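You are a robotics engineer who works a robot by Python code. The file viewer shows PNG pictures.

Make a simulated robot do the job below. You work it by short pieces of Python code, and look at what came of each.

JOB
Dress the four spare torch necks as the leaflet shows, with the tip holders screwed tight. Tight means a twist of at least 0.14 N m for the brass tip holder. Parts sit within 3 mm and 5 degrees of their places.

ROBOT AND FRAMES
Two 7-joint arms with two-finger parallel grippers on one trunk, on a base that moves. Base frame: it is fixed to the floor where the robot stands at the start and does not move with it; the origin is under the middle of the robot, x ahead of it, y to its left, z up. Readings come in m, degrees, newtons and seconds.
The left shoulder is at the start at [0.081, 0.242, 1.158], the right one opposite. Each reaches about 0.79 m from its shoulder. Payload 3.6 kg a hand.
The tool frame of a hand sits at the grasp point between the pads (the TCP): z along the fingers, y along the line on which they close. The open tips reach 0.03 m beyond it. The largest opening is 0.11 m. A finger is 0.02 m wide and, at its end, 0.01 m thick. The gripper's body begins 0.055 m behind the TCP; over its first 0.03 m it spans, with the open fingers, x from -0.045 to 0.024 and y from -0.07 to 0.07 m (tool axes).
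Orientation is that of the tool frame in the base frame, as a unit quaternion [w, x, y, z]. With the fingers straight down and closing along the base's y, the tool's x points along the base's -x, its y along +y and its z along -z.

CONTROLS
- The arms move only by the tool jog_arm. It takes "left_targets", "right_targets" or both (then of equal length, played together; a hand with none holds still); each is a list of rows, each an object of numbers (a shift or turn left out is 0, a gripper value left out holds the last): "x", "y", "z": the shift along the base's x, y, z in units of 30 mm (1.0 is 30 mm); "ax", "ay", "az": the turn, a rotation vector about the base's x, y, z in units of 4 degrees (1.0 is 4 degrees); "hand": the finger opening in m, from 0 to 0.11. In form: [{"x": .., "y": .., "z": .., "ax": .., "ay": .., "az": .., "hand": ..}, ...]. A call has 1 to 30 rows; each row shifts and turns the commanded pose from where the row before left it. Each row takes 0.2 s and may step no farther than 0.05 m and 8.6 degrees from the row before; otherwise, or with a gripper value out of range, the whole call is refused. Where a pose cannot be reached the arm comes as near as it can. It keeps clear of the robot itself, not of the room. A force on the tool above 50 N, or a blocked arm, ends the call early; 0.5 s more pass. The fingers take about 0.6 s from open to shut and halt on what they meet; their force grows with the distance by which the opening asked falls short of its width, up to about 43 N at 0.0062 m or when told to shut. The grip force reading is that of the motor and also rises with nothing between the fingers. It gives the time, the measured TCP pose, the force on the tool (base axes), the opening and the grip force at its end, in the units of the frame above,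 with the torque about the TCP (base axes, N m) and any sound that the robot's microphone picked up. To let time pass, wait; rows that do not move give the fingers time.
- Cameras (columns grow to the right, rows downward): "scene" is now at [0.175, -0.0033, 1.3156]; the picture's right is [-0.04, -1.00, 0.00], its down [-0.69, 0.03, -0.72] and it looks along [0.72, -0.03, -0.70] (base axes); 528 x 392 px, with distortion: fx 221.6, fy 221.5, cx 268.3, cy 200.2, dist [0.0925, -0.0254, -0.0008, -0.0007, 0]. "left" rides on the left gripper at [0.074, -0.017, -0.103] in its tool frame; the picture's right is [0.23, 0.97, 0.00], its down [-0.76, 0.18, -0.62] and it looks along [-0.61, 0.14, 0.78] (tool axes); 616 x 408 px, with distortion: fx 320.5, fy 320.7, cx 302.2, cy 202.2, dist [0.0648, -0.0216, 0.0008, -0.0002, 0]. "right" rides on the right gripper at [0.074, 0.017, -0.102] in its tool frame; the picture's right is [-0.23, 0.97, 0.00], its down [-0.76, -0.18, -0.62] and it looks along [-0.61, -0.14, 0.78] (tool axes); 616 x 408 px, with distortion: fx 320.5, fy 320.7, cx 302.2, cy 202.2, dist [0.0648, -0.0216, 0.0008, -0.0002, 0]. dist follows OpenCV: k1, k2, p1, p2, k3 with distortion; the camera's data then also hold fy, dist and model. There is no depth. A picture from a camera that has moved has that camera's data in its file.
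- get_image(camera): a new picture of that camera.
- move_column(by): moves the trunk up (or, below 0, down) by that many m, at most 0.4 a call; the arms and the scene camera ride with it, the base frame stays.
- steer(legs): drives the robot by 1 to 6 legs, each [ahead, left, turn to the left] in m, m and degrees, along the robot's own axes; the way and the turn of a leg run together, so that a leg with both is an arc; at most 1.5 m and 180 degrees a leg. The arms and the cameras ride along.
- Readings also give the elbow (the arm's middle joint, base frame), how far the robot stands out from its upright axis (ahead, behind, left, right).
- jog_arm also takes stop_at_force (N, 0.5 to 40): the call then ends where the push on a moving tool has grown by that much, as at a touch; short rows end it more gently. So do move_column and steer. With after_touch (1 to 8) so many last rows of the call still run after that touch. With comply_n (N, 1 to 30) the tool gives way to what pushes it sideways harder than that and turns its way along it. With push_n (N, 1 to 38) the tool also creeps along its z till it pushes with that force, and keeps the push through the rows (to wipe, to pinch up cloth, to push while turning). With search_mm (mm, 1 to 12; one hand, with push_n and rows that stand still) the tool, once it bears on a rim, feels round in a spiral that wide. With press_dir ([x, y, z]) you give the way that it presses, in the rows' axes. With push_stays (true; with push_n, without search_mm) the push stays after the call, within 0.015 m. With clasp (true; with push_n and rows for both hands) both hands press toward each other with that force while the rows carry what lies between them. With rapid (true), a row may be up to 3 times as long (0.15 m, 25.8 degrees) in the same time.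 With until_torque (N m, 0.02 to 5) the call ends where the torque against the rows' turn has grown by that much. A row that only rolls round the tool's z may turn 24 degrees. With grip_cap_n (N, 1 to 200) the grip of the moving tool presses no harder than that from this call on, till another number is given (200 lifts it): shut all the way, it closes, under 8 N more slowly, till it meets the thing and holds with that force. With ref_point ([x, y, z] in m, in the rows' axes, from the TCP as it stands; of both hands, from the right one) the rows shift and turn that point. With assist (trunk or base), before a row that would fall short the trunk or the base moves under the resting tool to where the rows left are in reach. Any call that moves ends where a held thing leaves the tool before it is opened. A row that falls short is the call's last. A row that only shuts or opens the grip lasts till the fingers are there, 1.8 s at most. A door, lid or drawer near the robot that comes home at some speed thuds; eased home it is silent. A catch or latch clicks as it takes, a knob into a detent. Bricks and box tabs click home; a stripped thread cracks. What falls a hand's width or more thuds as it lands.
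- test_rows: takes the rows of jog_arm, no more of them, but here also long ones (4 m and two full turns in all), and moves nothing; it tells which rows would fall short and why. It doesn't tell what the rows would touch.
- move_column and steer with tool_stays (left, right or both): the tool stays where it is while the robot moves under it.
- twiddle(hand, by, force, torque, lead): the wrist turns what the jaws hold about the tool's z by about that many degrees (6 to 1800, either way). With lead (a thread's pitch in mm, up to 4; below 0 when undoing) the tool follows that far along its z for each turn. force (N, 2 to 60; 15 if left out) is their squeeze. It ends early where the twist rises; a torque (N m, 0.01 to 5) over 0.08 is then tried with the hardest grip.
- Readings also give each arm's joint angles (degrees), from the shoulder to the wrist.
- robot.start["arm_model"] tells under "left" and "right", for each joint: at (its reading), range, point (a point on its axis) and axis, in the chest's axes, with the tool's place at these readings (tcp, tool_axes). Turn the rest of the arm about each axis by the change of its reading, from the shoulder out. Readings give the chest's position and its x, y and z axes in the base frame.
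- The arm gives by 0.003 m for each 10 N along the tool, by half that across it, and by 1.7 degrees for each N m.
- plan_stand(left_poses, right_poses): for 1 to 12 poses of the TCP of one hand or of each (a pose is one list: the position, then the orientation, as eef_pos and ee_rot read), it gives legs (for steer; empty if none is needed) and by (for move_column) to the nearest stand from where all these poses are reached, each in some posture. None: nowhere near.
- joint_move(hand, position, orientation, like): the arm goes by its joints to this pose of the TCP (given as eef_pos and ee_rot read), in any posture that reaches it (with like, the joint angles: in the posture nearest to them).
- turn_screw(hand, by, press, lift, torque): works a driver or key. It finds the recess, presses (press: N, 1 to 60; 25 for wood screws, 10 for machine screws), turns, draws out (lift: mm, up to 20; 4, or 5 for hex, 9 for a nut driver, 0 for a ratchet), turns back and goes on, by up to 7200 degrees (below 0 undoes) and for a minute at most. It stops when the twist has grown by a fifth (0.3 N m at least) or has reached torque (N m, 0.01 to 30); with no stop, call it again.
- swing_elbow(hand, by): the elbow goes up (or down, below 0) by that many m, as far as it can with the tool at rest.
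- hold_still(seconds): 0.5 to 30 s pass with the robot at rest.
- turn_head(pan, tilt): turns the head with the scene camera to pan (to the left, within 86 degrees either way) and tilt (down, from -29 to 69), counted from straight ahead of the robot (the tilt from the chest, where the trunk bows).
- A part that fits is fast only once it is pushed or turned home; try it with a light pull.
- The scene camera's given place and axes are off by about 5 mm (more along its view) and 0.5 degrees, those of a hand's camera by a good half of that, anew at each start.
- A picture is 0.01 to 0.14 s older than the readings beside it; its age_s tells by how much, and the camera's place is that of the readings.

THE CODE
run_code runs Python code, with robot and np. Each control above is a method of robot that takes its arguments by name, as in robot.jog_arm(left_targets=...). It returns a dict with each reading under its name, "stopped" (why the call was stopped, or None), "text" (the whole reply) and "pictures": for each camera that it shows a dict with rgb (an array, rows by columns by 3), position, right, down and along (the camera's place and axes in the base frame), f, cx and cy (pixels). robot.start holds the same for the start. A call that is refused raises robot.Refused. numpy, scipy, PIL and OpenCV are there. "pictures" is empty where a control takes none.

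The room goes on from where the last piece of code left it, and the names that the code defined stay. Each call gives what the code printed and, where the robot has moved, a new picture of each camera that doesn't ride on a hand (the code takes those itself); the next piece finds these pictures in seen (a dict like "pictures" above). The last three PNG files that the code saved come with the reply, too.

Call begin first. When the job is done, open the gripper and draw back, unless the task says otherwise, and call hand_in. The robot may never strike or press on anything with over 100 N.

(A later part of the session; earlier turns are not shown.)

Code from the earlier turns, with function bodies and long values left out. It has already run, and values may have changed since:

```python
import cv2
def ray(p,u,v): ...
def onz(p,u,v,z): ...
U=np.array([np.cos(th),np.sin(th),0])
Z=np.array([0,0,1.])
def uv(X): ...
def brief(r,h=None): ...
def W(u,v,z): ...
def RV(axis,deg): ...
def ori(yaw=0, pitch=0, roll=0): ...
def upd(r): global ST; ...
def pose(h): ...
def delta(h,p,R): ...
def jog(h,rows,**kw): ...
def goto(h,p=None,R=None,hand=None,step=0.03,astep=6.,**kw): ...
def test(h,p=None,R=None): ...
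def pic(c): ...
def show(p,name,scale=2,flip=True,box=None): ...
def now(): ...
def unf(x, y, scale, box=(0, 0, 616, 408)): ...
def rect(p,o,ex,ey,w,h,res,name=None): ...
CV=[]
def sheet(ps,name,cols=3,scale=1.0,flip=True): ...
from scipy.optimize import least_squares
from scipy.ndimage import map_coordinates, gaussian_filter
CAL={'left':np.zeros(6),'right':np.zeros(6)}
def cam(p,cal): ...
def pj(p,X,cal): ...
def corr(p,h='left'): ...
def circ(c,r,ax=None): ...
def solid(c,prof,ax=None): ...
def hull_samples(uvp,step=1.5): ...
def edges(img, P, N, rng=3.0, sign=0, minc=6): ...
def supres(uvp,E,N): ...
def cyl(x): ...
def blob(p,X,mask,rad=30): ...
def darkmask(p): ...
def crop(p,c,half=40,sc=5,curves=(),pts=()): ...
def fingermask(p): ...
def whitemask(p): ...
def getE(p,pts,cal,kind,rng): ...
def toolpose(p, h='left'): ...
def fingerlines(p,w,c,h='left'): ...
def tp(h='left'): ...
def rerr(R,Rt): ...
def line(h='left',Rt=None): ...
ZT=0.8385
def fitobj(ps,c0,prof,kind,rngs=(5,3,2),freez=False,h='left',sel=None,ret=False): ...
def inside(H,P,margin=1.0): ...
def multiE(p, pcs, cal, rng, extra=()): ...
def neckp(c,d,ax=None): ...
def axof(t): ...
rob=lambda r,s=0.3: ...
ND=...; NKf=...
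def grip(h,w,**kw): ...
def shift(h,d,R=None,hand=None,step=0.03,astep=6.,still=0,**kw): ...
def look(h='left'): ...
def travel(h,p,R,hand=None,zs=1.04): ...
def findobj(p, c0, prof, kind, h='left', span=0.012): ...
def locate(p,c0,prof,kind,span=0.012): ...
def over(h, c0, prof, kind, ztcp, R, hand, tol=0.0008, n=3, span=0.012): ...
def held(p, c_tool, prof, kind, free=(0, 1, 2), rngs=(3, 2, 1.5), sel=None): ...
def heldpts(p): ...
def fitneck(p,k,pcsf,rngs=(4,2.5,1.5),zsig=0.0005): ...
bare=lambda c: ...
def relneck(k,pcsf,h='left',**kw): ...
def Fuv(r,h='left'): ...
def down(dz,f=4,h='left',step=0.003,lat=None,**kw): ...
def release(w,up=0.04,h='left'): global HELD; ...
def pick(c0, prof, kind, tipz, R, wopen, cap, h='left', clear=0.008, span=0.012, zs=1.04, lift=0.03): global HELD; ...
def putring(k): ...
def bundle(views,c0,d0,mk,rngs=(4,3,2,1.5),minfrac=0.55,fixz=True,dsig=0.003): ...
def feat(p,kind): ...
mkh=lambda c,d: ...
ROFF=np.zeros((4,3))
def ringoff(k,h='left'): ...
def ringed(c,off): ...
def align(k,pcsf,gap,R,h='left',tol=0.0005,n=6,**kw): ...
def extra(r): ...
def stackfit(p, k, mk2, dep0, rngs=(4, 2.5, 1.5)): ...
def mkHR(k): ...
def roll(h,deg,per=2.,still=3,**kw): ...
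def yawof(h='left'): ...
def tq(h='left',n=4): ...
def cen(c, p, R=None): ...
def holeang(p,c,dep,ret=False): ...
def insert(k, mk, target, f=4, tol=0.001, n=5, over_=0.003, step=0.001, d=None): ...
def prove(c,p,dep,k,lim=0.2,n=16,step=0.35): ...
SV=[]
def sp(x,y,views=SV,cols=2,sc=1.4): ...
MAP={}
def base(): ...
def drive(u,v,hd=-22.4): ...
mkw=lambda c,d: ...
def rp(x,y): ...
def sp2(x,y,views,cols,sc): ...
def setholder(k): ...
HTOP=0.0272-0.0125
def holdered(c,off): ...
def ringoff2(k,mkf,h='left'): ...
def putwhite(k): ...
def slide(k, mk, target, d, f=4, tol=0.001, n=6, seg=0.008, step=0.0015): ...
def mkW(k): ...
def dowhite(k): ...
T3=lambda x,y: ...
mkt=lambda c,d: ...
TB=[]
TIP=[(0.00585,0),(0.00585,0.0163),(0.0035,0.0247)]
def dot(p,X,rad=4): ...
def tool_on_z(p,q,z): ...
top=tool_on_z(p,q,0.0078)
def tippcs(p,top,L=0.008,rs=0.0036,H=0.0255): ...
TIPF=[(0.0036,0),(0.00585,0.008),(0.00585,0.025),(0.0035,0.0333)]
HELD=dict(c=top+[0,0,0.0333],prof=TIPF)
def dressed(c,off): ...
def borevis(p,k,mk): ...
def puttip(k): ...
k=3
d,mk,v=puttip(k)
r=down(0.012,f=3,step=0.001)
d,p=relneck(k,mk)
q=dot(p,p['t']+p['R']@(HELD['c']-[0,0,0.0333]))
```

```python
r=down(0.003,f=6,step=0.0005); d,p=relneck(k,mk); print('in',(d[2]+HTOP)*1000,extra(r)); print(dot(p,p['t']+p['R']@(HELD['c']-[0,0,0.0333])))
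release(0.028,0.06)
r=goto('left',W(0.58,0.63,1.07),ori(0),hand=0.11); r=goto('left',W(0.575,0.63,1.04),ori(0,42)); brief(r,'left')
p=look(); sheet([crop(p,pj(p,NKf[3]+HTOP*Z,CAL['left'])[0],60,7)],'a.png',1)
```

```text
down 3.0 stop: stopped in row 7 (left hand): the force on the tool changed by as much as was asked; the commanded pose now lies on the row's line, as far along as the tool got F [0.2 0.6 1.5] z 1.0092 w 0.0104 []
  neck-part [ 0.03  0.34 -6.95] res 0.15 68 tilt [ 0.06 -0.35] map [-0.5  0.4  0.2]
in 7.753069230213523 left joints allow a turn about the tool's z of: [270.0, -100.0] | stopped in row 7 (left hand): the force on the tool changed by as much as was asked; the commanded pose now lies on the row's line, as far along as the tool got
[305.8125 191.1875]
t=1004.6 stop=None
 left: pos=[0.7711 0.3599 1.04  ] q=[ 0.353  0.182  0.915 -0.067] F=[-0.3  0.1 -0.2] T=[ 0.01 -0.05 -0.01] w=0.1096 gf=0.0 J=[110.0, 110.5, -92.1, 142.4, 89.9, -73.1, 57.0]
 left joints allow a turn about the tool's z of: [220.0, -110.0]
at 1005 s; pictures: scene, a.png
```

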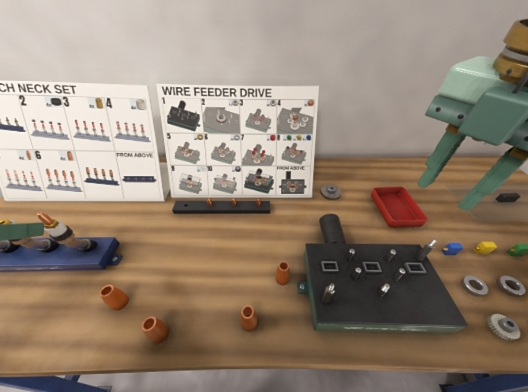

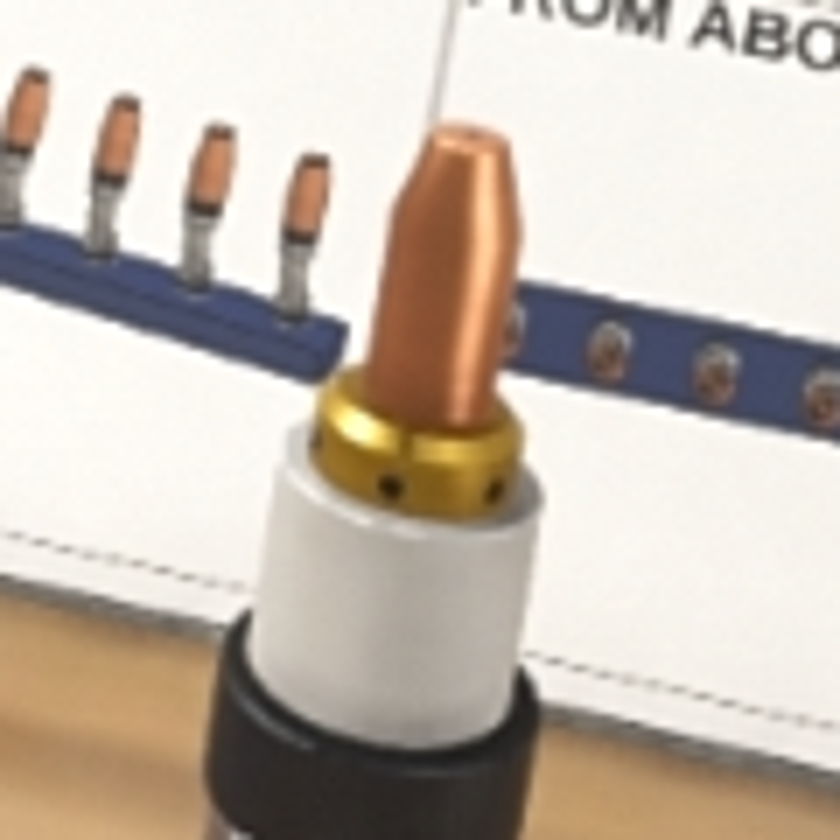

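```python
def picktip(i):
    global HELD
    r=goto('left',W(0.66,0.50,1.07),ori(0),hand=0.03,step=0.04,astep=8)
    c0=TB[i]; r=goto('left',c0+Z*0.13,ori(0),step=0.04)
    if r['stopped'] or 'reach' in r['text']: brief(r,'left'); raise RuntimeError('reach')
    HELD={}; c,p=over('left',c0,TIP,'copper',c0[2]+0.0247+0.038,ori(0),0.03,tol=0.001); v0=p['vis']
    c1,e=locate(p,c,TIP,'copper',0.002); d=c1-p['t']; d[2]=c0[2]+0.033-(p['t'][2]-p['dz'])
    r=shift('left',d,step=0.01,stop_at_force=5)
    if r['stopped']: brief(r,'left'); raise RuntimeError('touch')
    zs=[]
    for j in range(3):
        p=look(); c1,e=locate(p,c,TIP,'copper',0.003); d=(c1-p['t'])*[1,1,0]; print('  at grip',(uv(c1-p['t'])*1000).round(1),round(e,2))
        if np.linalg.norm(d)<0.0009 or j==2: break
        shift('left',d*0.6)
    zt=-(c1-p['t'])[2]-0.0247
    r=grip('left',0.0,grip_cap_n=15); print('  grip w',r['left_grip_width'],'f',r['left_grasp_force'],'F',Fuv(r))
    r=shift('left',0.015*Z,step=0.005,stop_at_force=8)
    if r['stopped']: brief(r,'left'); raise RuntimeError('lift')
    r=shift('left',0.035*Z); r=goto('left',np.r_[(c0-0.08*U)[:2],0.97])
    p=look(); q=dot(p,p['t']+p['R']@np.array([d@p['R'][:,0],-0.0003,zt])); top=tool_on_z(p,q,zt); print('  top',top*1000,q)
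    HELD=dict(c=top+[0,0,0.0333],prof=TIPF,q=q)
    return [v0,crop(p,pj(p,p['t']+p['R']@(top+[0,0,0.018]),CAL['left'])[0],40,6,[pj(p,a,CAL['left']) for a in tippcs(p,top,0.008,0.0036,0.0253)],[[q]])]
def puttip(k):
    travel('left',NKf[k]+Z*(HELD['c'][2]+HTOP+0.025),ori(),zs=1.075)
    v0=ringoff2(k,dressed); mk=lambda c:dressed(c,ROFF[k])
    d,p=align(k,mk,HTOP+0.003,ori(),tol=0.0005); v2=borevis(p,k,mk)
    d,p,r=insert(k,mk,-HTOP+0.0078,f=3,d=d*[0,0,1],n=4,tol=0.0015)
    print('  in',round((d[2]+HTOP)*1000,1),dot(p,p['t']+p['R']@(HELD['c']-[0,0,0.0333]))-HELD['q'])
    return d,mk,[v0,v2,crop(p,pj(p,NKf[k]+HTOP*Z,CAL['left'])[0],30,8)]
r=goto('left',W(0.575,0.60,1.08),ori(0))
v=picktip(1); k=0; d,mk,v2=puttip(k); sheet(v+v2,'a.png',5,0.7)
```

```text
off [ -0.1   4.1 -69.6] res 0.19 tilt [-0.09 -0.16 -0.02]
  off [-0.2 -2.3  0.1] res 0.2 tilt [-0.05 -0.35 -0.01]
  off [-0.1 -0.1 -0. ] res 0.21 tilt [-0.14 -0.28 -0.02]
  at grip [  0.1  -0.4 -31.7] 0.24
  grip w 0.011 f 12.4 F [0.2 0.1 0.1]
  top [ 0.496  -0.6481  6.9703] [304.8125 191.9375]
  ring offset [ 0.35 -0.17  0.  ] -> [0.6  0.17 0.  ] [28, 57] 0.21
  neck-part [  0.84   0.64 -40.87] res 0.15 84 tilt [0.03 0.08] map [ 0.1 -1.9 -0. ]
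  neck-part [  1.11  -0.67 -16.76] res 0.15 71 tilt [-0.02  0.02] map [ 0.3 -0.5 -0.8]
  neck-part [  0.73  -0.77 -16.64] res 0.17 73 tilt [-0.02 -0.03] map [ 0.4 -0.5 -0.9]
  neck-part [  0.4    0.05 -16.44] res 0.12 68 tilt [0.01 0.14] map [-0.6 -1.3 -0.1]
  down 12.5 stop: stopped in row 3 (left hand): the force on the tool changed by as much as was asked; the commanded pose now lies on the row's line, as far along as the tool got F [-2.1 -0.5  0.7] z 1.0179 w 0.011 []
  neck-part [  0.54   0.46 -16.28] res 0.12 68 tilt [0.01 0.21] map [-0.5 -1.2 -0. ]
  down 12.4 stop: stopped in row 4 (left hand): the force on the tool changed by as much as was asked; the commanded pose now lies on the row's line, as far along as the tool got F [-1.2 -0.5  0.7] z 1.0177 w 0.011 []
  neck-part [  0.66   0.51 -16.08] res 0.14 68 tilt [0.01 0.21] map [-0.6 -1.3  0. ]
  down 12.2 stop: stopped in row 3 (left hand): the force on the tool changed by as much as was asked; the commanded pose now lies on the row's line, as far along as the tool got F [-2.8  0.4  1.4] z 1.018 w 0.011 []
  neck-part [  0.76   0.43 -16.17] res 0.13 67 tilt [0.01 0.24] map [-0.5 -1.2 -0.2]
  down 12.3 stop: stopped in row 4 (left hand): the force on the tool changed by as much as was asked; the commanded pose now lies on the row's line, as far along as the tool got F [-3.3 -0.7  1.5] z 1.0177 w 0.011 []
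  neck-part [ -0.68   0.2  -15.68] res 0.15 70 tilt [0.02 0.2 ] map [-0.5 -1.6 -0.5]
  in -1.0 [-0.375  1.5  ]
at 1034 s; pictures: scene, a.png
```

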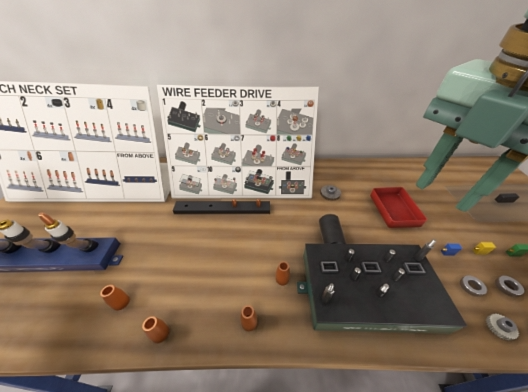

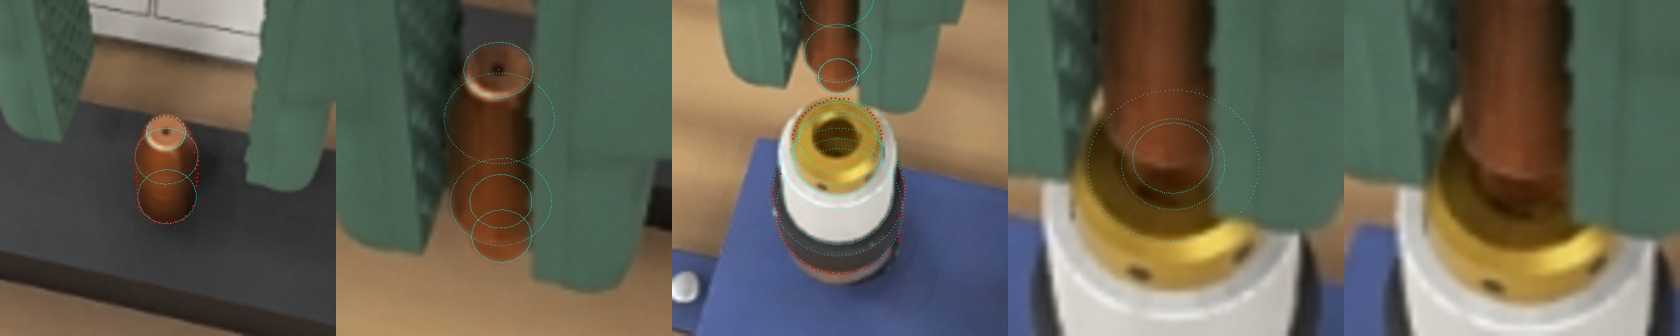

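```python
r=shift('left',0.025*Z,step=0.008); p=look()
q=dot(p,p['t']+p['R']@(HELD['c']-[0,0,0.0333])); print(q,HELD['q'])
def footfit(p,c0,z):
    # fit the shank's end (its near rim) at tool depth z
    cal=CAL['left']; c=np.array([c0[0],c0[1],z]); mk=lambda c:circ(p['t']+p['R']@c,0.0036,-p['R'][:,2])
    for rng in (3,2,1.5):
        P,N=hull_samples(pj(p,mk(c),cal),0.7); m=N[:,1]<-0.35; P,N=P[m],N[m]; E,ok,b=edges(p['rgb'].astype(float),P,N,rng,0); E,N=E[ok],N[ok]
        s=least_squares(lambda y:supres(pj(p,mk(np.r_[y,z]),cal),E,N),c[:2],loss='cauchy',f_scale=0.3,x_scale=0.001); c[:2]=s.x
    return c,np.median(np.abs(s.fun)),E
for zt in (0.007,0.008,0.009):
    print(tool_on_z(p,q,zt)*1000,footfit(p,HELD['c'],zt+0.0333)[0]*1000)
c,e,E=footfit(p,HELD['c'],0.0413); top=tool_on_z(p,q,0.008)
sheet([crop(p,pj(p,p['t']+p['R']@(top+[0,0,0.028]),CAL['left'])[0],50,8,[pj(p,a,CAL['left']) for a in tippcs(p,top,0.008,0.0036,0.0253)],[[q],E])],'a.png',1)
```

```text
[304.5625 193.4375] [304.8125 191.9375]
[-0.3281 -0.5574  7.    ] [ 1.3285 -0.4888 40.3   ]
[-1.0633 -0.3684  8.    ] [ 0.8007 -0.3576 41.3   ]
[-1.7985 -0.1793  9.    ] [ 0.2767 -0.2224 42.3   ]
at 1035 s; pictures: scene, a.png
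```

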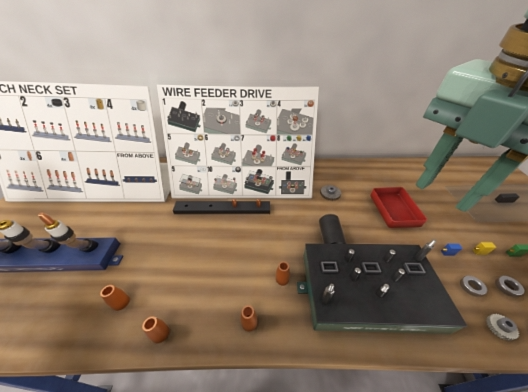

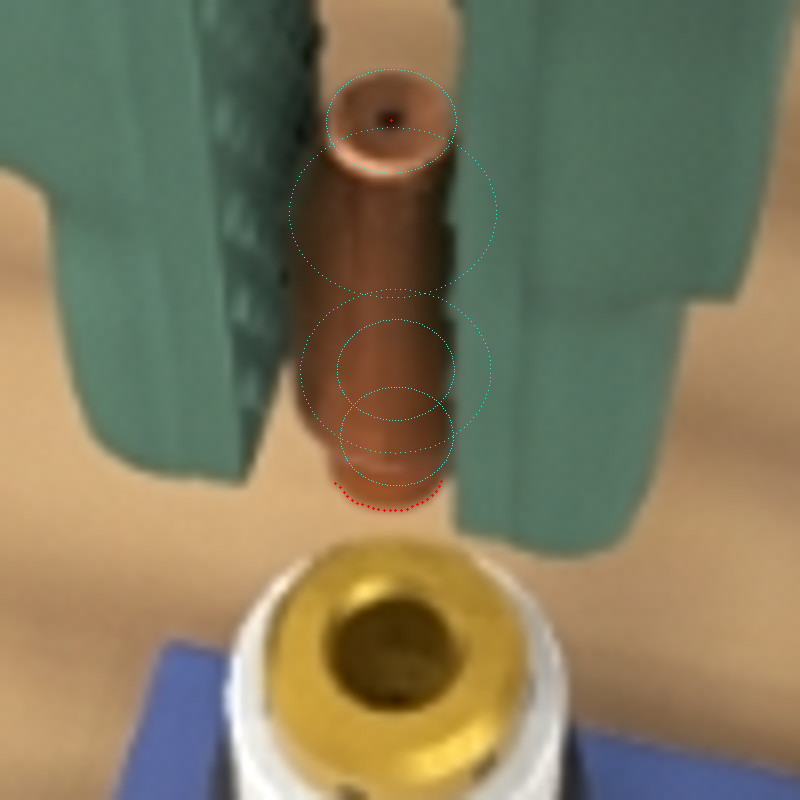

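```python
def align(k,pcsf,gap,R,h='left',tol=0.0005,n=6,bias=0.0,**kw):
    for i in range(n+1):
        d,p=relneck(k,pcsf,h,**kw); m=d+gap*Z-bias*U
        if (np.hypot(*m[:2])<tol and abs(m[2])<0.0015) or i==n: break
        if abs(m[2])<0.0015: m[2]=0; m*=0.6
        r=shift(h,m,R if np.linalg.norm(rerr(p['R'],R)[:2])>0.45 else None,stop_at_force=5)
        if r['stopped']: brief(r,h); raise RuntimeError('touch')
    return d,p
def feel(k,mk,target,d,f=3,n=5,tol=0.0015,over_=0.003,step=0.001):
    for i in range(n):
        r=down(target-d[2]+over_,f=f,step=step); d,p=relneck(k,mk)
        if d[2]>target-tol: break
        F=np.array(now()['left_mean force'],float)*[1,1,0]; nf=np.linalg.norm(F); print('   side',uv(F).round(1))
        if nf>0.6: shift('left',F/nf*min(0.001,0.0003+0.00015*nf))
    return d,p,r
HELD['c']=np.array([0.0008,-0.00035,0.0413]); HELD['q']=q
r=grip('left',0.0,grip_cap_n=25); print(r['left_grip_width'],r['left_grasp_force'])
Rk=ori(0,3.2); goto('left',None,Rk)
p=look(); print(dot(p,p['t']+p['R']@np.array([-0.001,-0.0003,0.008])),footfit(p,HELD['c'],0.0413)[0])
d,p=align(k,mk,HTOP+0.004,Rk,tol=0.0005,bias=0.0007); v=[borevis(p,k,mk)]
d,p,r=feel(k,mk,-HTOP+0.0078,d,n=3); print('in',(d[2]+HTOP)*1000,dot(p,p['t']+p['R']@np.array([-0.001,-0.0003,0.008])))
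sheet(v+[crop(p,pj(p,NKf[k]+HTOP*Z,CAL['left'])[0],30,8)],'a.png',2)
```

```text
0.0106 22.7
[304.5625 193.5625] [ 0.0008 -0.0003  0.0413]
  neck-part [ -3.23  -0.17 -39.47] res 0.19 99 tilt [ 0.17 -3.26] map [ 0.6 -0.8 -0.4]
  neck-part [  0.85  -1.   -19.35] res 0.14 76 tilt [ 0.06 -3.21] map [ 0.5 -2.3 -0.3]
  neck-part [  0.92  -0.12 -19.38] res 0.12 74 tilt [ 0.04 -3.24] map [-0.2 -1.7 -0.1]
  down 15.5 stop: stopped in row 13 (left hand): the force on the tool changed by as much as was asked; the commanded pose now lies on the row's line, as far along as the tool got F [ 2.3 -1.4 -0.6] z 1.0096 w 0.0106 []
  neck-part [ 0.52 -0.14 -7.27] res 0.15 72 tilt [ 0.04 -3.24] map [ 0.1 -1.   0. ]
in 7.430756427478431 [304.5625 193.4375]
at 1041 s; pictures: scene, a.png
```

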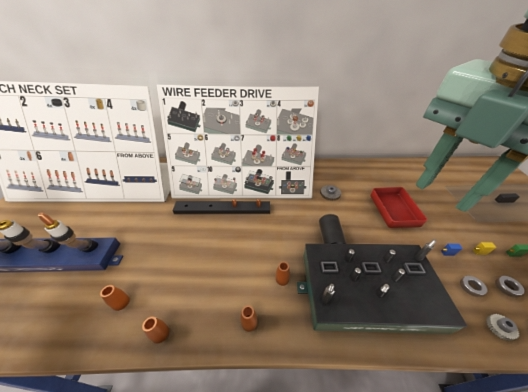

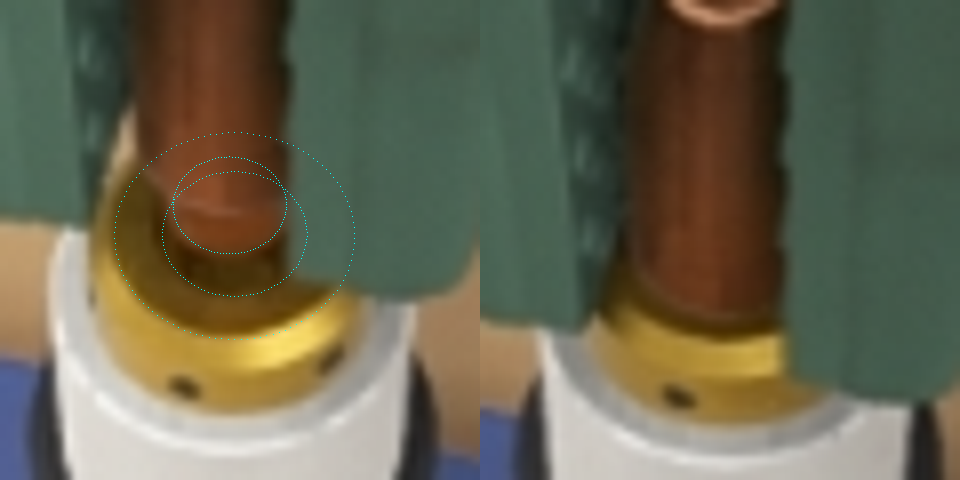

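```python
def seat(k,mk,f=5):
    F=np.array(now()['left_mean force'],float)*[1,1,0]
    r=down(0.003,f=f,step=0.0005,lat=np.clip(F*0.00015,-0.0006,0.0006)); d,p=relneck(k,mk); print('  in',round((d[2]+HTOP)*1000,1)); return d,r
d,r=seat(k,mk); release(0.028,0.06)
def picktip2(i):
    v=picktip(i); r=grip('left',0.0,grip_cap_n=25); p=look()
    q=dot(p,p['t']+p['R']@(HELD['c']-[0,0,0.0333])); zt=HELD['c'][2]-0.0333; top=tool_on_z(p,q,zt); ft,e,E=footfit(p,HELD['c'],zt+0.0333)
    tilt=np.degrees((ft[0]-top[0])/0.0333); print('  top',top*1000,'foot',ft*1000,round(e,2),'tilt',round(tilt,1)); HELD['c']=ft; HELD['q']=q; HELD['top']=top
    return v,(tilt if abs(tilt)>1.0 else 0.)
def puttip(k,tilt=0.):
    Rk=ori(0,tilt); travel('left',NKf[k]+Z*(HELD['c'][2]+HTOP+0.025),Rk,zs=1.075)
    v0=ringoff2(k,dressed); mk=lambda c:dressed(c,ROFF[k])
    d,p=align(k,mk,HTOP+0.004,Rk,tol=0.0005,bias=0.0005); v2=borevis(p,k,mk)
    d,p,r=feel(k,mk,-HTOP+0.0078,d,n=4)
    print('  in',round((d[2]+HTOP)*1000,1),dot(p,p['t']+p['R']@HELD['top'])-HELD['q'])
    return d,mk,[v0,v2,crop(p,pj(p,NKf[k]+HTOP*Z,CAL['left'])[0],30,8)]
r=goto('left',np.r_[pose('left')[0][:2],1.08],ori(0))
v,tilt=picktip2(2); k=1; d,mk,v2=puttip(k,tilt); sheet(v+v2,'a.png',5,0.7)
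```

```text
down 3.0 stop: stopped in row 5 (left hand): the force on the tool changed by as much as was asked; the commanded pose now lies on the row's line, as far along as the tool got F [ 0.2 -0.2  1.2] z 1.0095 w 0.0106 []
  neck-part [ 0.44 -0.31 -7.2 ] res 0.17 74 tilt [ 0.05 -3.17] map [ 0.2 -1.  -0. ]
  in 7.5
  off [ -1.5   0.2 -68.4] res 0.26 tilt [0.06 0.27 0.06]
  off [-0.3 -1.2  0.4] res 0.16 tilt [-0.08  0.04  0.07]
  off [ 0.   0.2 -0.2] res 0.18 tilt [-0.01  0.07  0.09]
  at grip [ -0.5  -0.2 -33.2] 0.16
  grip w 0.0108 f 13.8 F [-0.   0.2  0.1]
  top [-0.1859 -0.1875  8.5306] [305.4375 191.1875]
  top [-0.1737 -0.135   8.5306] foot [ 0.0128 -0.2593 41.8306] 0.05 tilt 0.3
  ring offset [-0.11 -0.16  0.  ] -> [0.29 0.11 0.  ] [29, 53] 0.18
  neck-part [ -0.17  -0.53 -39.91] res 0.14 82 tilt [0.16 0.3 ] map [ 0.7  0.5 -0.4]
  neck-part [ -0.48  -0.39 -18.24] res 0.31 71 tilt [0.05 0.32] map [ 0.5 -0.6 -0.5]
  neck-part [  0.97   0.31 -19.57] res 0.13 69 tilt [0.09 0.27] map [-0.1 -1.3 -0.1]
  neck-part [  0.93   0.27 -19.66] res 0.13 67 tilt [0.09 0.26] map [-0.2 -1.2 -0.1]
  neck-part [  1.14  -0.84 -19.12] res 0.18 69 tilt [0.01 0.3 ] map [-1.6 -0.7 -0.4]
  neck-part [  0.93  -0.12 -20.2 ] res 0.16 70 tilt [0.08 0.29] map [-0.5 -0.  -0.3]
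  neck-part [ -0.01   0.54 -18.05] res 0.16 68 tilt [-0.04  0.23] map [-1.1 -1.   0. ]
  down 14.1 stop: stopped in row 14 (left hand): the force on the tool changed by as much as was asked; the commanded pose now lies on the row's line, as far along as the tool got F [ 0.9 -0.7  1.1] z 1.01 w 0.0108 []
  neck-part [ 0.23 -0.42 -6.62] res 0.15 66 tilt [-0.    0.28] map [-2.  -0.3 -0.2]
  in 8.1 [ 0.   -0.25]
at 1074 s; pictures: scene, a.png
```

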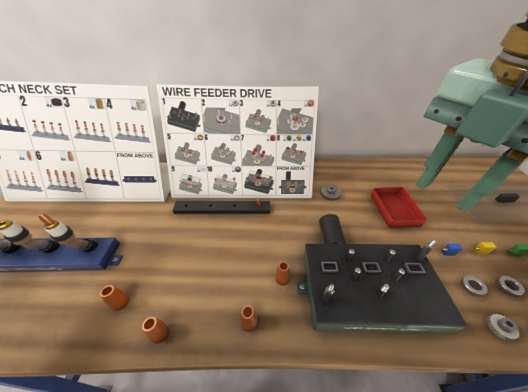

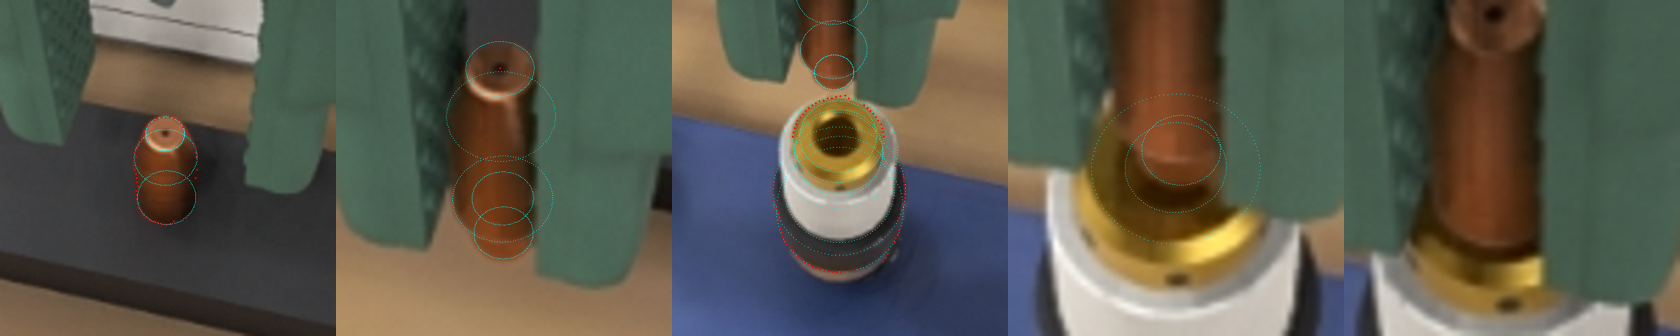

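```python
d,r=seat(k,mk); release(0.028,0.06)
r=goto('left',np.r_[pose('left')[0][:2],1.08],ori(0))
v,tilt=picktip2(3); k=2; d,mk,v2=puttip(k,tilt); sheet(v+v2,'a.png',5,0.7)
```

```text
down 3.0 stop: stopped in row 7 (left hand): the force on the tool changed by as much as was asked; the commanded pose now lies on the row's line, as far along as the tool got F [ 0.2 -0.3  1.8] z 1.0098 w 0.0108 []
  neck-part [ 0.2  -0.46 -6.44] res 0.14 67 tilt [0.  0.3] map [-2.  -0.2 -0.2]
  in 8.3
  off [ -0.9  -1.5 -67.7] res 0.18 tilt [ 0.15  0.21 -0.03]
  off [-0.1 -0.  -0.3] res 0.21 tilt [ 0.04  0.04 -0.1 ]
  at grip [  0.6  -1.5 -33.1] 0.21
  at grip [  0.1  -0.5 -33.1] 0.24
  grip w 0.0103 f 20.0 F [ 0.4 -0.   0.5]
  top [ 0.3896 -0.4401  8.4203] [305.1875 190.1875]
  top [ 0.3247 -0.4242  8.4203] foot [ 0.1987 -0.4695 41.7203] 0.05 tilt -0.2
  ring offset [-0.04 -0.5   0.  ] -> [-1.53 -0.81  0.  ] [20, 58] 0.35
  neck-part [  1.43   1.46 -39.17] res 0.28 79 tilt [0.12 0.13] map [ 0.4  0.4 -0. ]
  neck-part [  2.62   0.04 -20.14] res 0.17 67 tilt [-0.   0.1] map [ 1.1 -0.5  0.4]
  neck-part [ -1.82   0.32 -19.83] res 0.42 71 tilt [0.08 0.04] map [0.2 0.  0.2]
  neck-part [  1.62   0.83 -20.66] res 0.2 67 tilt [0.03 0.01] map [ 1.6 -1.   0.1]
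  neck-part [ -1.36  -0.79 -17.39] res 0.45 68 tilt [0.15 0.18] map [-0.2 -0.1  0.3]
  neck-part [ -0.97   0.36 -17.52] res 0.48 63 tilt [0.1  0.08] map [ 0.1 -0.6  0.3]
  neck-part [ -0.48   0.31 -17.87] res 0.48 67 tilt [0.09 0.08] map [ 0.  -0.4  0.3]
  down 14.0 stop: stopped in row 5 (left hand): the force on the tool changed by as much as was asked; the commanded pose now lies on the row's line, as far along as the tool got F [-0.7  0.  -0.8] z 1.0183 w 0.0103 []
  neck-part [ -0.15  -1.14 -14.75] res 0.28 49 tilt [0.04 0.09] map [-0.8 -2.3 -0.3]
   side [-1.5  0.5 -0. ]
  down 10.8 stop: stopped in row 10 (left hand): the force on the tool changed by as much as was asked; the commanded pose now lies on the row's line, as far along as the tool got F [-1.5 -0.8  2.1] z 1.0123 w 0.0103 []
  neck-part [-0.51 -0.97 -8.04] res 0.42 49 tilt [0.02 0.17] map [-0.9 -1.6 -1.1]
  in 6.7 [-0.125  0.   ]
at 1110 s; pictures: scene, a.png
```

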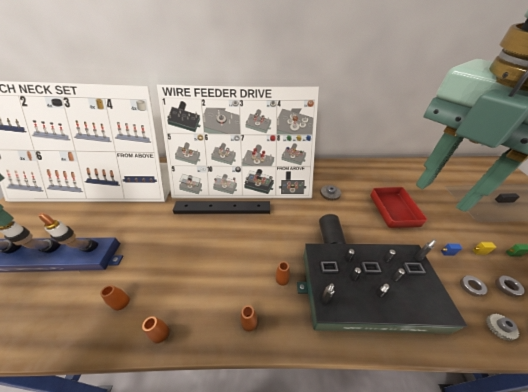

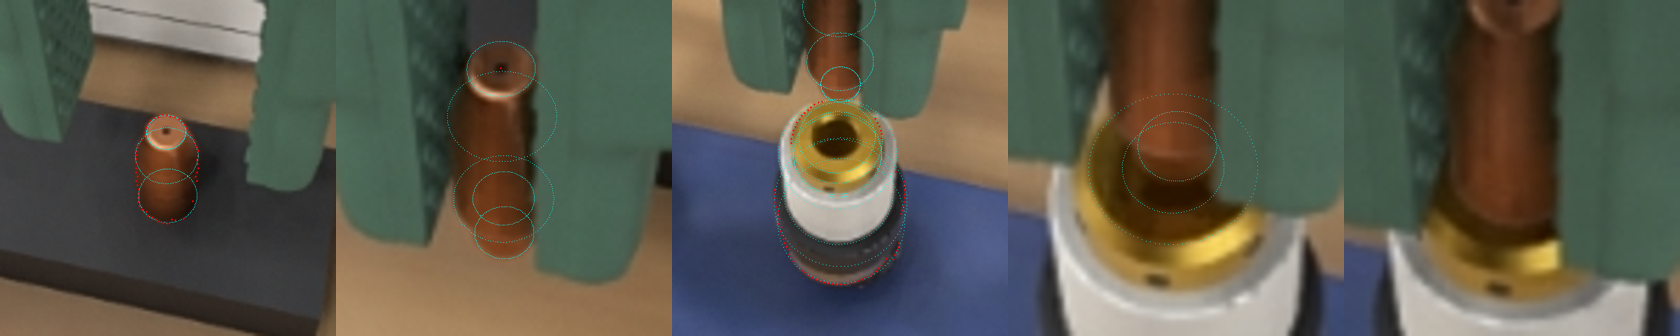

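```python
ROFF[2]=W(0.0004,-0.0003,0)
d,r=seat(k,mk); d,r=seat(k,mk); release(0.028,0.06)
r=goto('left',W(0.62,0.70,1.08),ori(0),hand=0.11)
drive(0.13,0.28)
HV=[]
for (u,v,z,pt) in [(0.575,0.80,1.05,40),(0.575,0.65,1.05,40)]:
    r=goto('left',W(u,v,z),ori(0,pt)); 
    if r['stopped'] or 'reach' in r['text']: brief(r,'left')
    HV.append(look())
vs=[]
for k,i in [(0,0),(1,0),(2,1),(3,1)]:
    p=HV[i]; c,e,n=fitneck(p,k,lambda c:dressed(c,ROFF[k])); q=dot(p,c+Z*(HTOP+0.0253)); o,dr=ray(corr(p),*q)
    # closest approach to the axis
    s_=((c-o)[:2]@dr[:2])/(dr[:2]@dr[:2]); print(k,(uv(o+s_*dr-c)*1000).round(1))
    vs.append(crop(p,pj(p,c+0.01*Z,CAL['left'])[0],60,4))
sheet(vs,'b.png',4,0.9)
```

```text
down 3.0 stop: stopped in row 6 (left hand): the force on the tool changed by as much as was asked; the commanded pose now lies on the row's line, as far along as the tool got F [0.1 0.3 1.8] z 1.0121 w 0.0103 []
  neck-part [ 0.49  0.25 -7.94] res 0.16 68 tilt [0.04 0.09] map [-0.2 -0.4 -1.1]
  in 6.8
  down 3.0 stop: None F [-1.   0.   3.3] z 1.0118 w 0.0103 []
  neck-part [ 0.98  0.27 -8.29] res 0.16 66 tilt [0.08 0.11] map [-0.6 -0.3 -0.4]
  in 6.4
  base (array([0.129 , 0.2828]), -22.4) None 
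0 [-0.2  0.4 40.2]
1 [-0.  -0.  41.8]
2 [ 0.  -0.1 40.6]
3 [-0.  -0.1 40.7]
at 1125 s; pictures: scene, b.png
```

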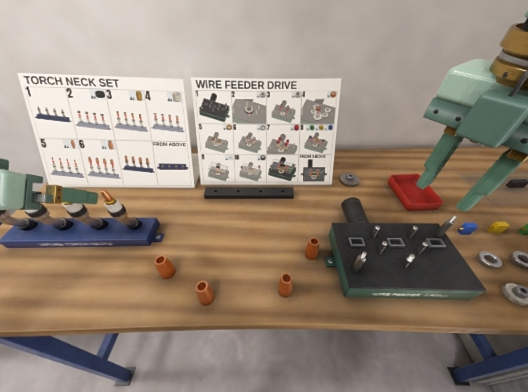

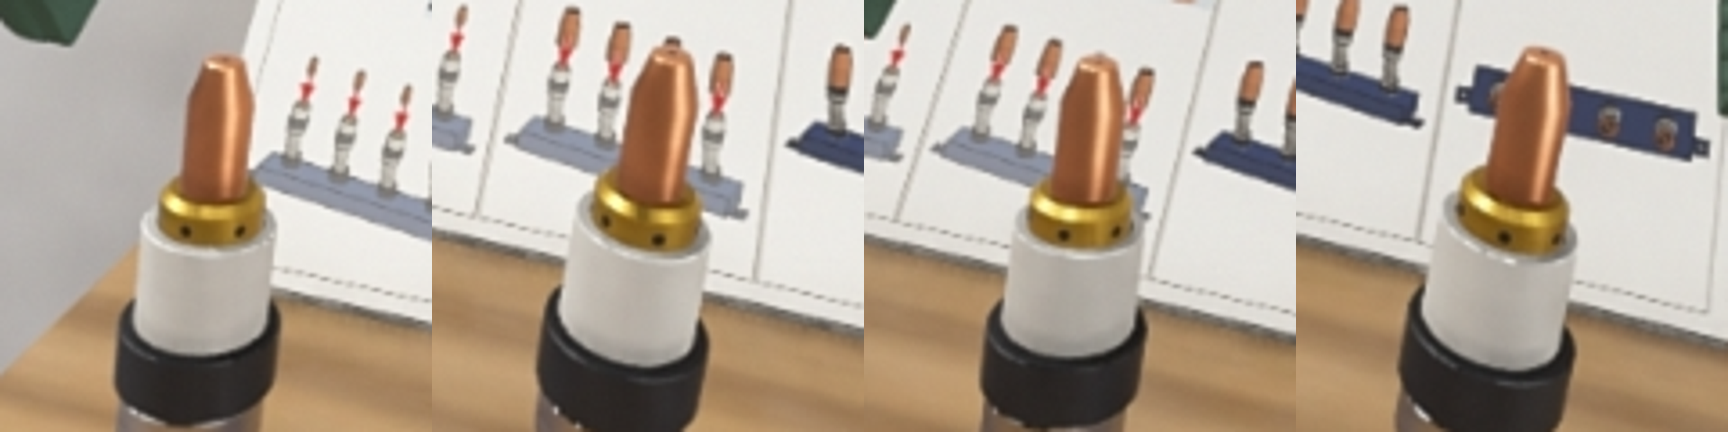

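```python
r=goto('left',W(0.575,0.58,1.09),ori(0))
mkn=lambda c,d:[(solid(c,[(d[0],0),(d[0],d[1]),(d[2],d[3])]),'copper',[])]
NZ={};vis=[]
for n in ['nzA','nzB','nzC','nzD']:
    c0=np.r_[MAP[n][:2],ZT]
    if n=='nzD': c0=onz(*sp(1431,325),0.8927)-Z*(0.8927-ZT)
    c,d,vv=bundle(SV+(CV if n in('nzA','nzB') else []),c0,[0.015,0.027,0.0108,0.0542],mkn,rngs=(4,3,2,1.5)); NZ[n]=c; vis+=vv[:2]
sheet(vis[:8],'a.png',4,0.8)
```

```text
6 [0.5462 0.5068 0.8385] [14.8008 28.4298 10.6074 56.1442] 0.38006857850034537
2 [0.4902 0.4101 0.8385] [14.9436 27.4753 11.0281 52.9105] 0.3495064117905948
2 [0.506  0.2469 0.8385] [14.9206 27.3004 10.6582 55.3685] 0.4179635009679258
2 [0.5927 0.1793 0.8385] [14.7555 27.7856 10.6402 56.0077] 0.3702181692859792
at 1126 s; pictures: scene, a.png
```

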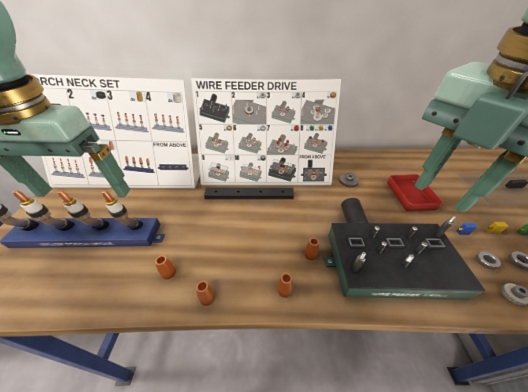

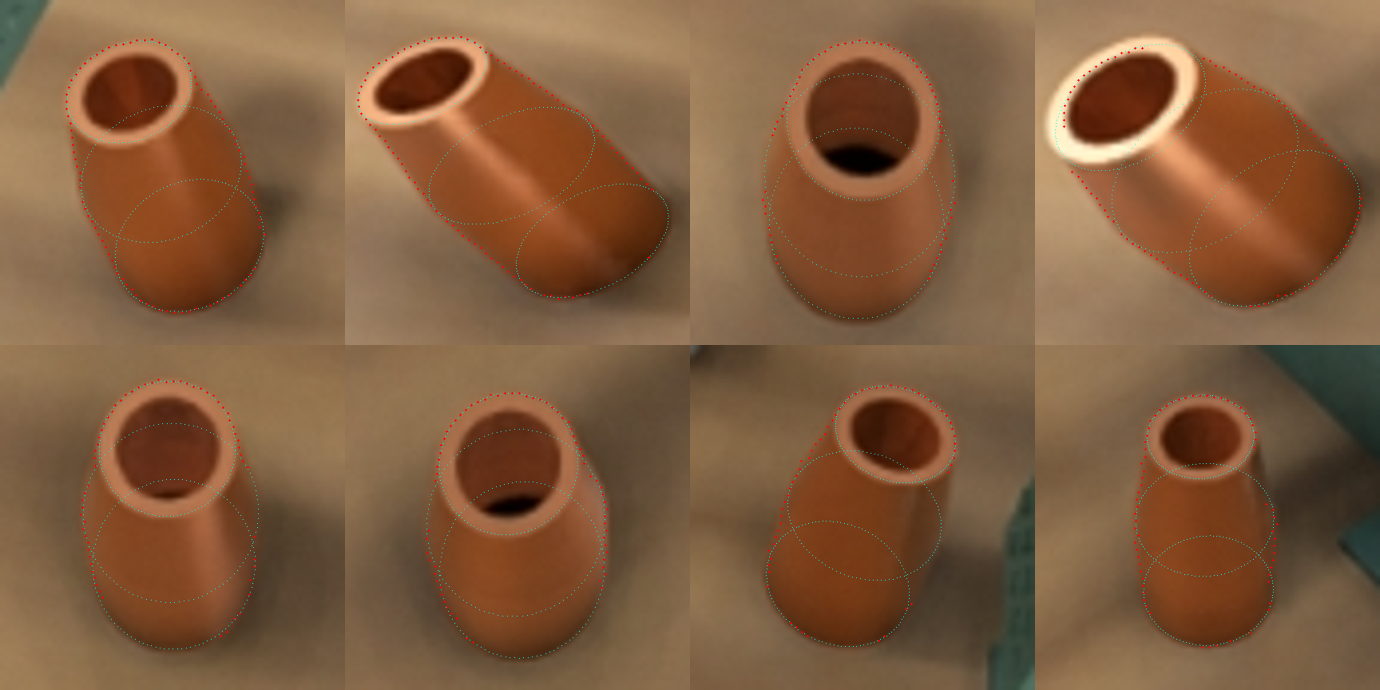

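```python
NOZ=[(0.0149,0),(0.0149,0.028),(0.0106,0.056)]
v=pick(NZ['nzA'],NOZ,'copper',0.007,ori(0),0.05,25,zs=1.06); sheet(v,'a.png',2)
```

```text
off [  2.4  -0.9 -14.9] res 0.28 tilt [-0.46 -0.16  0.09]
  off [-1.  -1.   2.9] res 0.19 tilt [-0.03 -0.19  0.12]
  off [ 0.5  0.1 -0.1] res 0.21 tilt [-0.07 -0.25  0.12]
  at grip [  1.5  -1.  -38.6] 0.35
  at grip [ -1.3   0.1 -37.1] 0.24
  grip w 0.0299 f 25.5 F [ 0.  -0.1 -0. ]
  held [ 1.4  0.  37. ] [ 2.1 -0.4 36.6] 0.17 [ 1.9 -0.4 36.8] 0.2 w 0.0299
at 1137 s; pictures: scene, a.png
```

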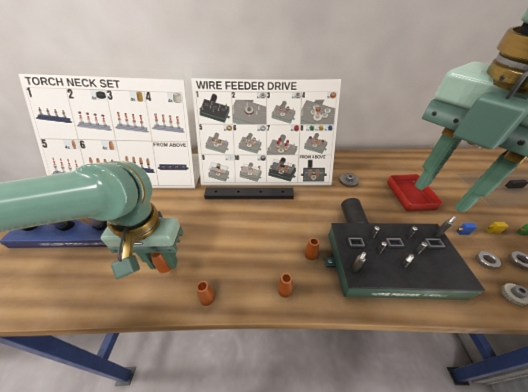

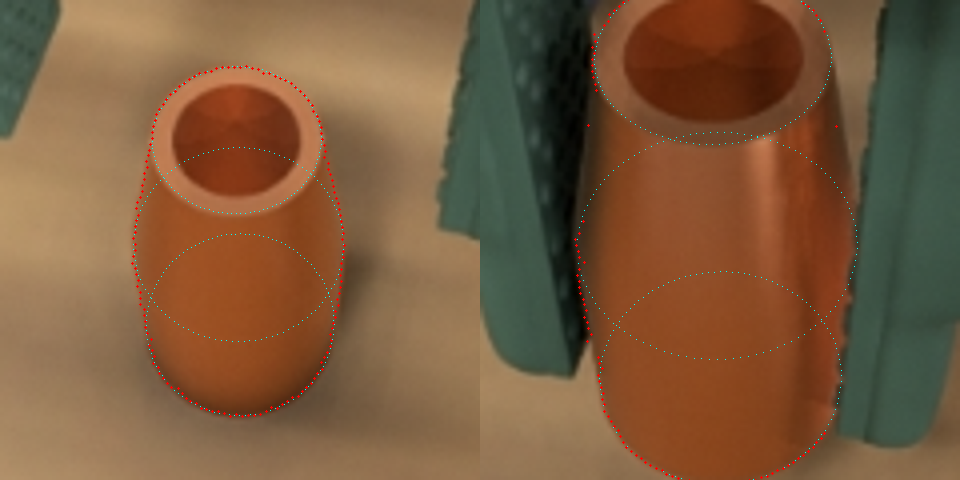

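```python
WTOP=0.0085   # diffuser top over the stud top
def fulln(c,off):
    rt,ch,h1,rb,h2,rf,chf,hf=ND
    return [(solid(c-0.0115*Z,[(0.0123,0),(0.0123,0.0193)]),'white',[3]),
            (solid(c+off,[(0.015,-h2),(0.015,-h2+0.011)]),'col',[0,3]),
            (solid(c,[(rf,-h2),(rf,-h2-hf)]),'col',[0,1,3]),
            (np.vstack([solid(c-0.0125*Z,[(0.0093,0.0203),(0.0093,0.0257),(0.0078,0.0272)]),solid(c+HTOP*Z,[(0.00585,0),(0.00585,0.017),(0.0035,0.0253)])]),None,[])]
def putnoz(k):
    travel('left',NKf[k]+Z*(HELD['c'][2]+0.055),ori(),zs=1.08)
    o=ROFF[k].copy(); v0=ringoff2(k,fulln)
    if np.linalg.norm(ROFF[k]-o)>0.001: ROFF[k]=o
    mk=lambda c:fulln(c,ROFF[k])
    d,p=align(k,mk,0.046,ori(),tol=0.0015)
    r=down(0.046-WTOP-0.004,f=3,step=0.004)
    if r['stopped']: raise RuntimeError('touch')
    d,p=align(k,mk,WTOP+0.004,ori(),tol=0.0005,bias=0.0004); v1=p['vis']
    return d,mk,[v0,v1]
k=0; d,mk,v=putnoz(k); sheet(v,'a.png',2)
```

```text
ring offset [0.6  0.17 0.  ] -> [0.35 0.04 0.  ] [74, 55, 19] 0.13
  neck-part [  0.67  -2.02 -53.49] res 0.09 147 tilt [0.27 0.11] map [-0.5 -0.8 -0.7]
  neck-part [  0.     0.23 -46.29] res 0.08 146 tilt [0.24 0.07] map [ 0.1 -0.4 -0.6]
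  down 33.5 stop: None F [-0.1 -0.2 -1.2] z 1.0115 w 0.0299 []
  neck-part [ -0.11  -0.5  -13.24] res 0.1 143 tilt [0.11 0.11] map [ 0.6 -0.2  0.1]
  neck-part [ -0.16  -0.47 -13.31] res 0.1 142 tilt [0.11 0.1 ] map [ 0.5 -0.2  0. ]
  neck-part [  0.14   0.33 -11.95] res 0.11 143 tilt [0.22 0.04] map [0.8 0.  0.1]
at 1145 s; pictures: scene, a.png
```

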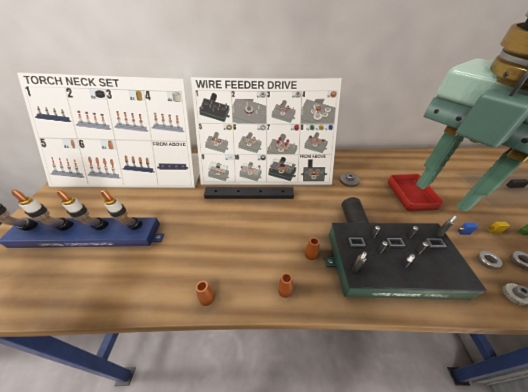

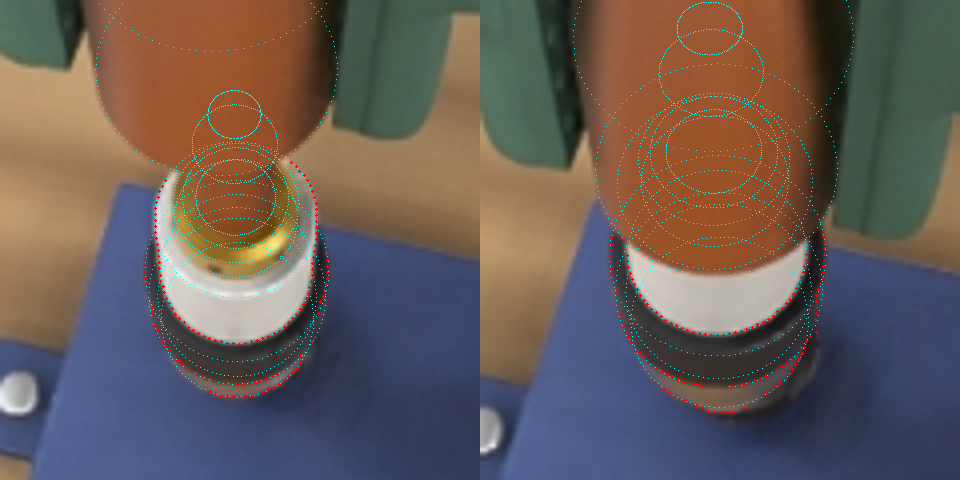

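```python
d,p,r=feel(k,mk,-WTOP+0.005,d,f=3.5,n=4,over_=0.001); v=[p['vis']]
if d[2]>-WTOP+0.003:
    d,p,r=slide(k,mk,0.0118,d,n=4); v.append(p['vis']); print(extra(r))
sheet(v,'a.png',2)
```

```text
down 9.4 stop: None F [ 0.   0.3 -1. ] z 1.0034 w 0.0299 []
  neck-part [-0.18  0.23 -4.33] res 0.28 127 tilt [0.12 0.05] map [ 1.1 -0.4 -0.4]
  down 8.0 stop: None F [ 1.1 -0.3  2.3] z 0.9962 w 0.0299 []
  neck-part [-0.05  0.17  2.31] res 0.2 103 tilt [0.17 0.02] map [ 0.1 -1.   0.2]
  down 12.5 stop: stopped in row 5 (left hand): the force on the tool changed by as much as was asked; the commanded pose now lies on the row's line, as far along as the tool got F [ 1.1  0.3 -0.6] z 0.9919 w 0.0299 []
  neck-part [0.59 0.11 5.71] res 0.15 78 tilt [ 0.2  -0.01] map [ 0.6 -0.   0.7]
  down 9.1 stop: stopped in row 3 (left hand): the force on the tool changed by as much as was asked; the commanded pose now lies on the row's line, as far along as the tool got F [-1.5 -0.5  1.3] z 0.9919 w 0.0299 []
  neck-part [0.54 0.11 5.85] res 0.14 78 tilt [0.23 0.05] map [ 0.3 -1.5  0.6]
  down 8.9 stop: stopped in row 3 (left hand): the force on the tool changed by as much as was asked; the commanded pose now lies on the row's line, as far along as the tool got F [-2.1 -0.5  1.6] z 0.9919 w 0.0299 []
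  neck-part [0.54 0.11 5.86] res 0.13 76 tilt [0.26 0.06] map [ 0.3 -1.5  0.6]
left joints allow a turn about the tool's z of: [230.0, -140.0] | stopped in row 3 (left hand): the force on the tool changed by as much as was asked; the commanded pose now lies on the row's line, as far along as the tool got
at 1156 s; pictures: scene, a.png
```

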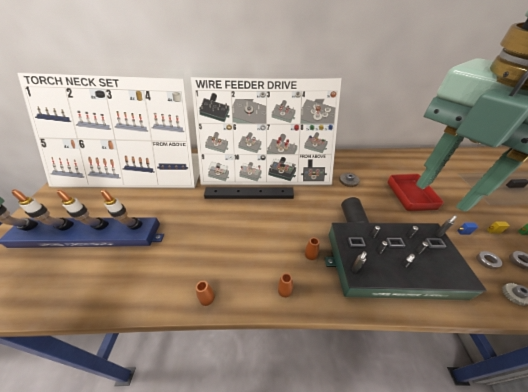

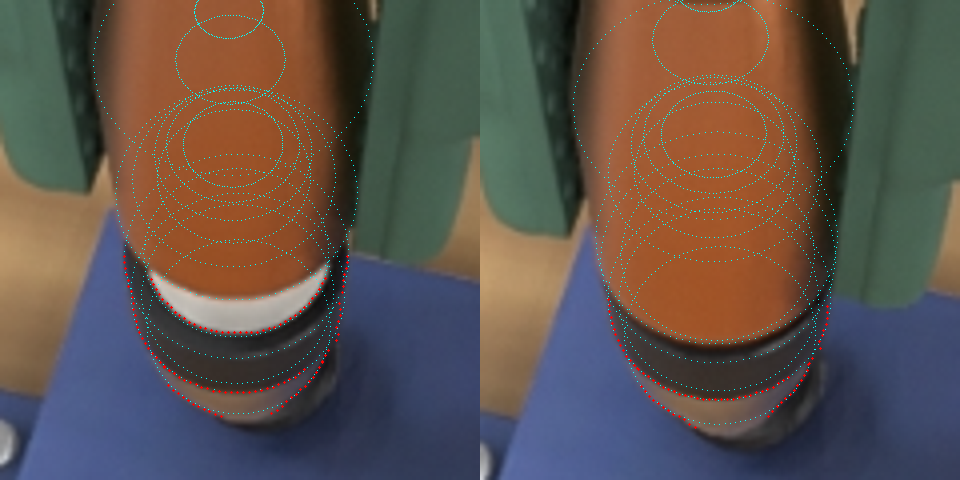

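```python
r=grip('left',0.0,grip_cap_n=200); print(r['left_grip_width'],r['left_grasp_force'])
for f in (8,13):
    F=np.array(now()['left_mean force'],float)*[1,1,0]
    r=down(0.0118-d[2]+0.003+f*0.0003,f=f,step=0.001,lat=np.clip(F*0.00015,-0.0006,0.0006)); print(extra(r)); d,p=relneck(k,mk); vv=p['vis']
    print(held(p,HELD['c'],NOZ,'copper'))
    if d[2]>0.0105: break
sheet([vv,p['vis']],'a.png',2)
```

```text
0.0297 42.1
  down 11.3 stop: stopped in row 8 (left hand): the force on the tool changed by as much as was asked; the commanded pose now lies on the row's line, as far along as the tool got F [-2.9 -3.6  1.3] z 0.992 w 0.0296 []
left joints allow a turn about the tool's z of: [230.0, -140.0] | stopped in row 8 (left hand): the force on the tool changed by as much as was asked; the commanded pose now lies on the row's line, as far along as the tool got
  neck-part [0.5  0.1  6.11] res 0.11 78 tilt [0.05 0.21] map [ 1.4 -0.5  0.3]
(array([ 0.0022, -0.0005,  0.0363]), np.float64(0.15768526189364707))
  down 12.6 stop: stopped in row 12 (left hand): the force on the tool changed by as much as was asked; the commanded pose now lies on the row's line, as far along as the tool got F [-2.2 -2.9  1.1] z 0.987 w 0.0296 ['heard: snap']
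left joints allow a turn about the tool's z of: [210.0, -140.0] | heard: snap | stopped in row 12 (left hand): the force on the tool changed by as much as was asked; the commanded pose now lies on the row's line, as far along as the tool got
  neck-part [-0.11  0.06 11.09] res 0.14 77 tilt [-0.03 -0.17] map [ 1.2 -1.6  0.3]
(array([ 0.0021, -0.0004,  0.0364]), np.float64(0.13737785944374536))
at 1162 s; pictures: scene, a.png
```

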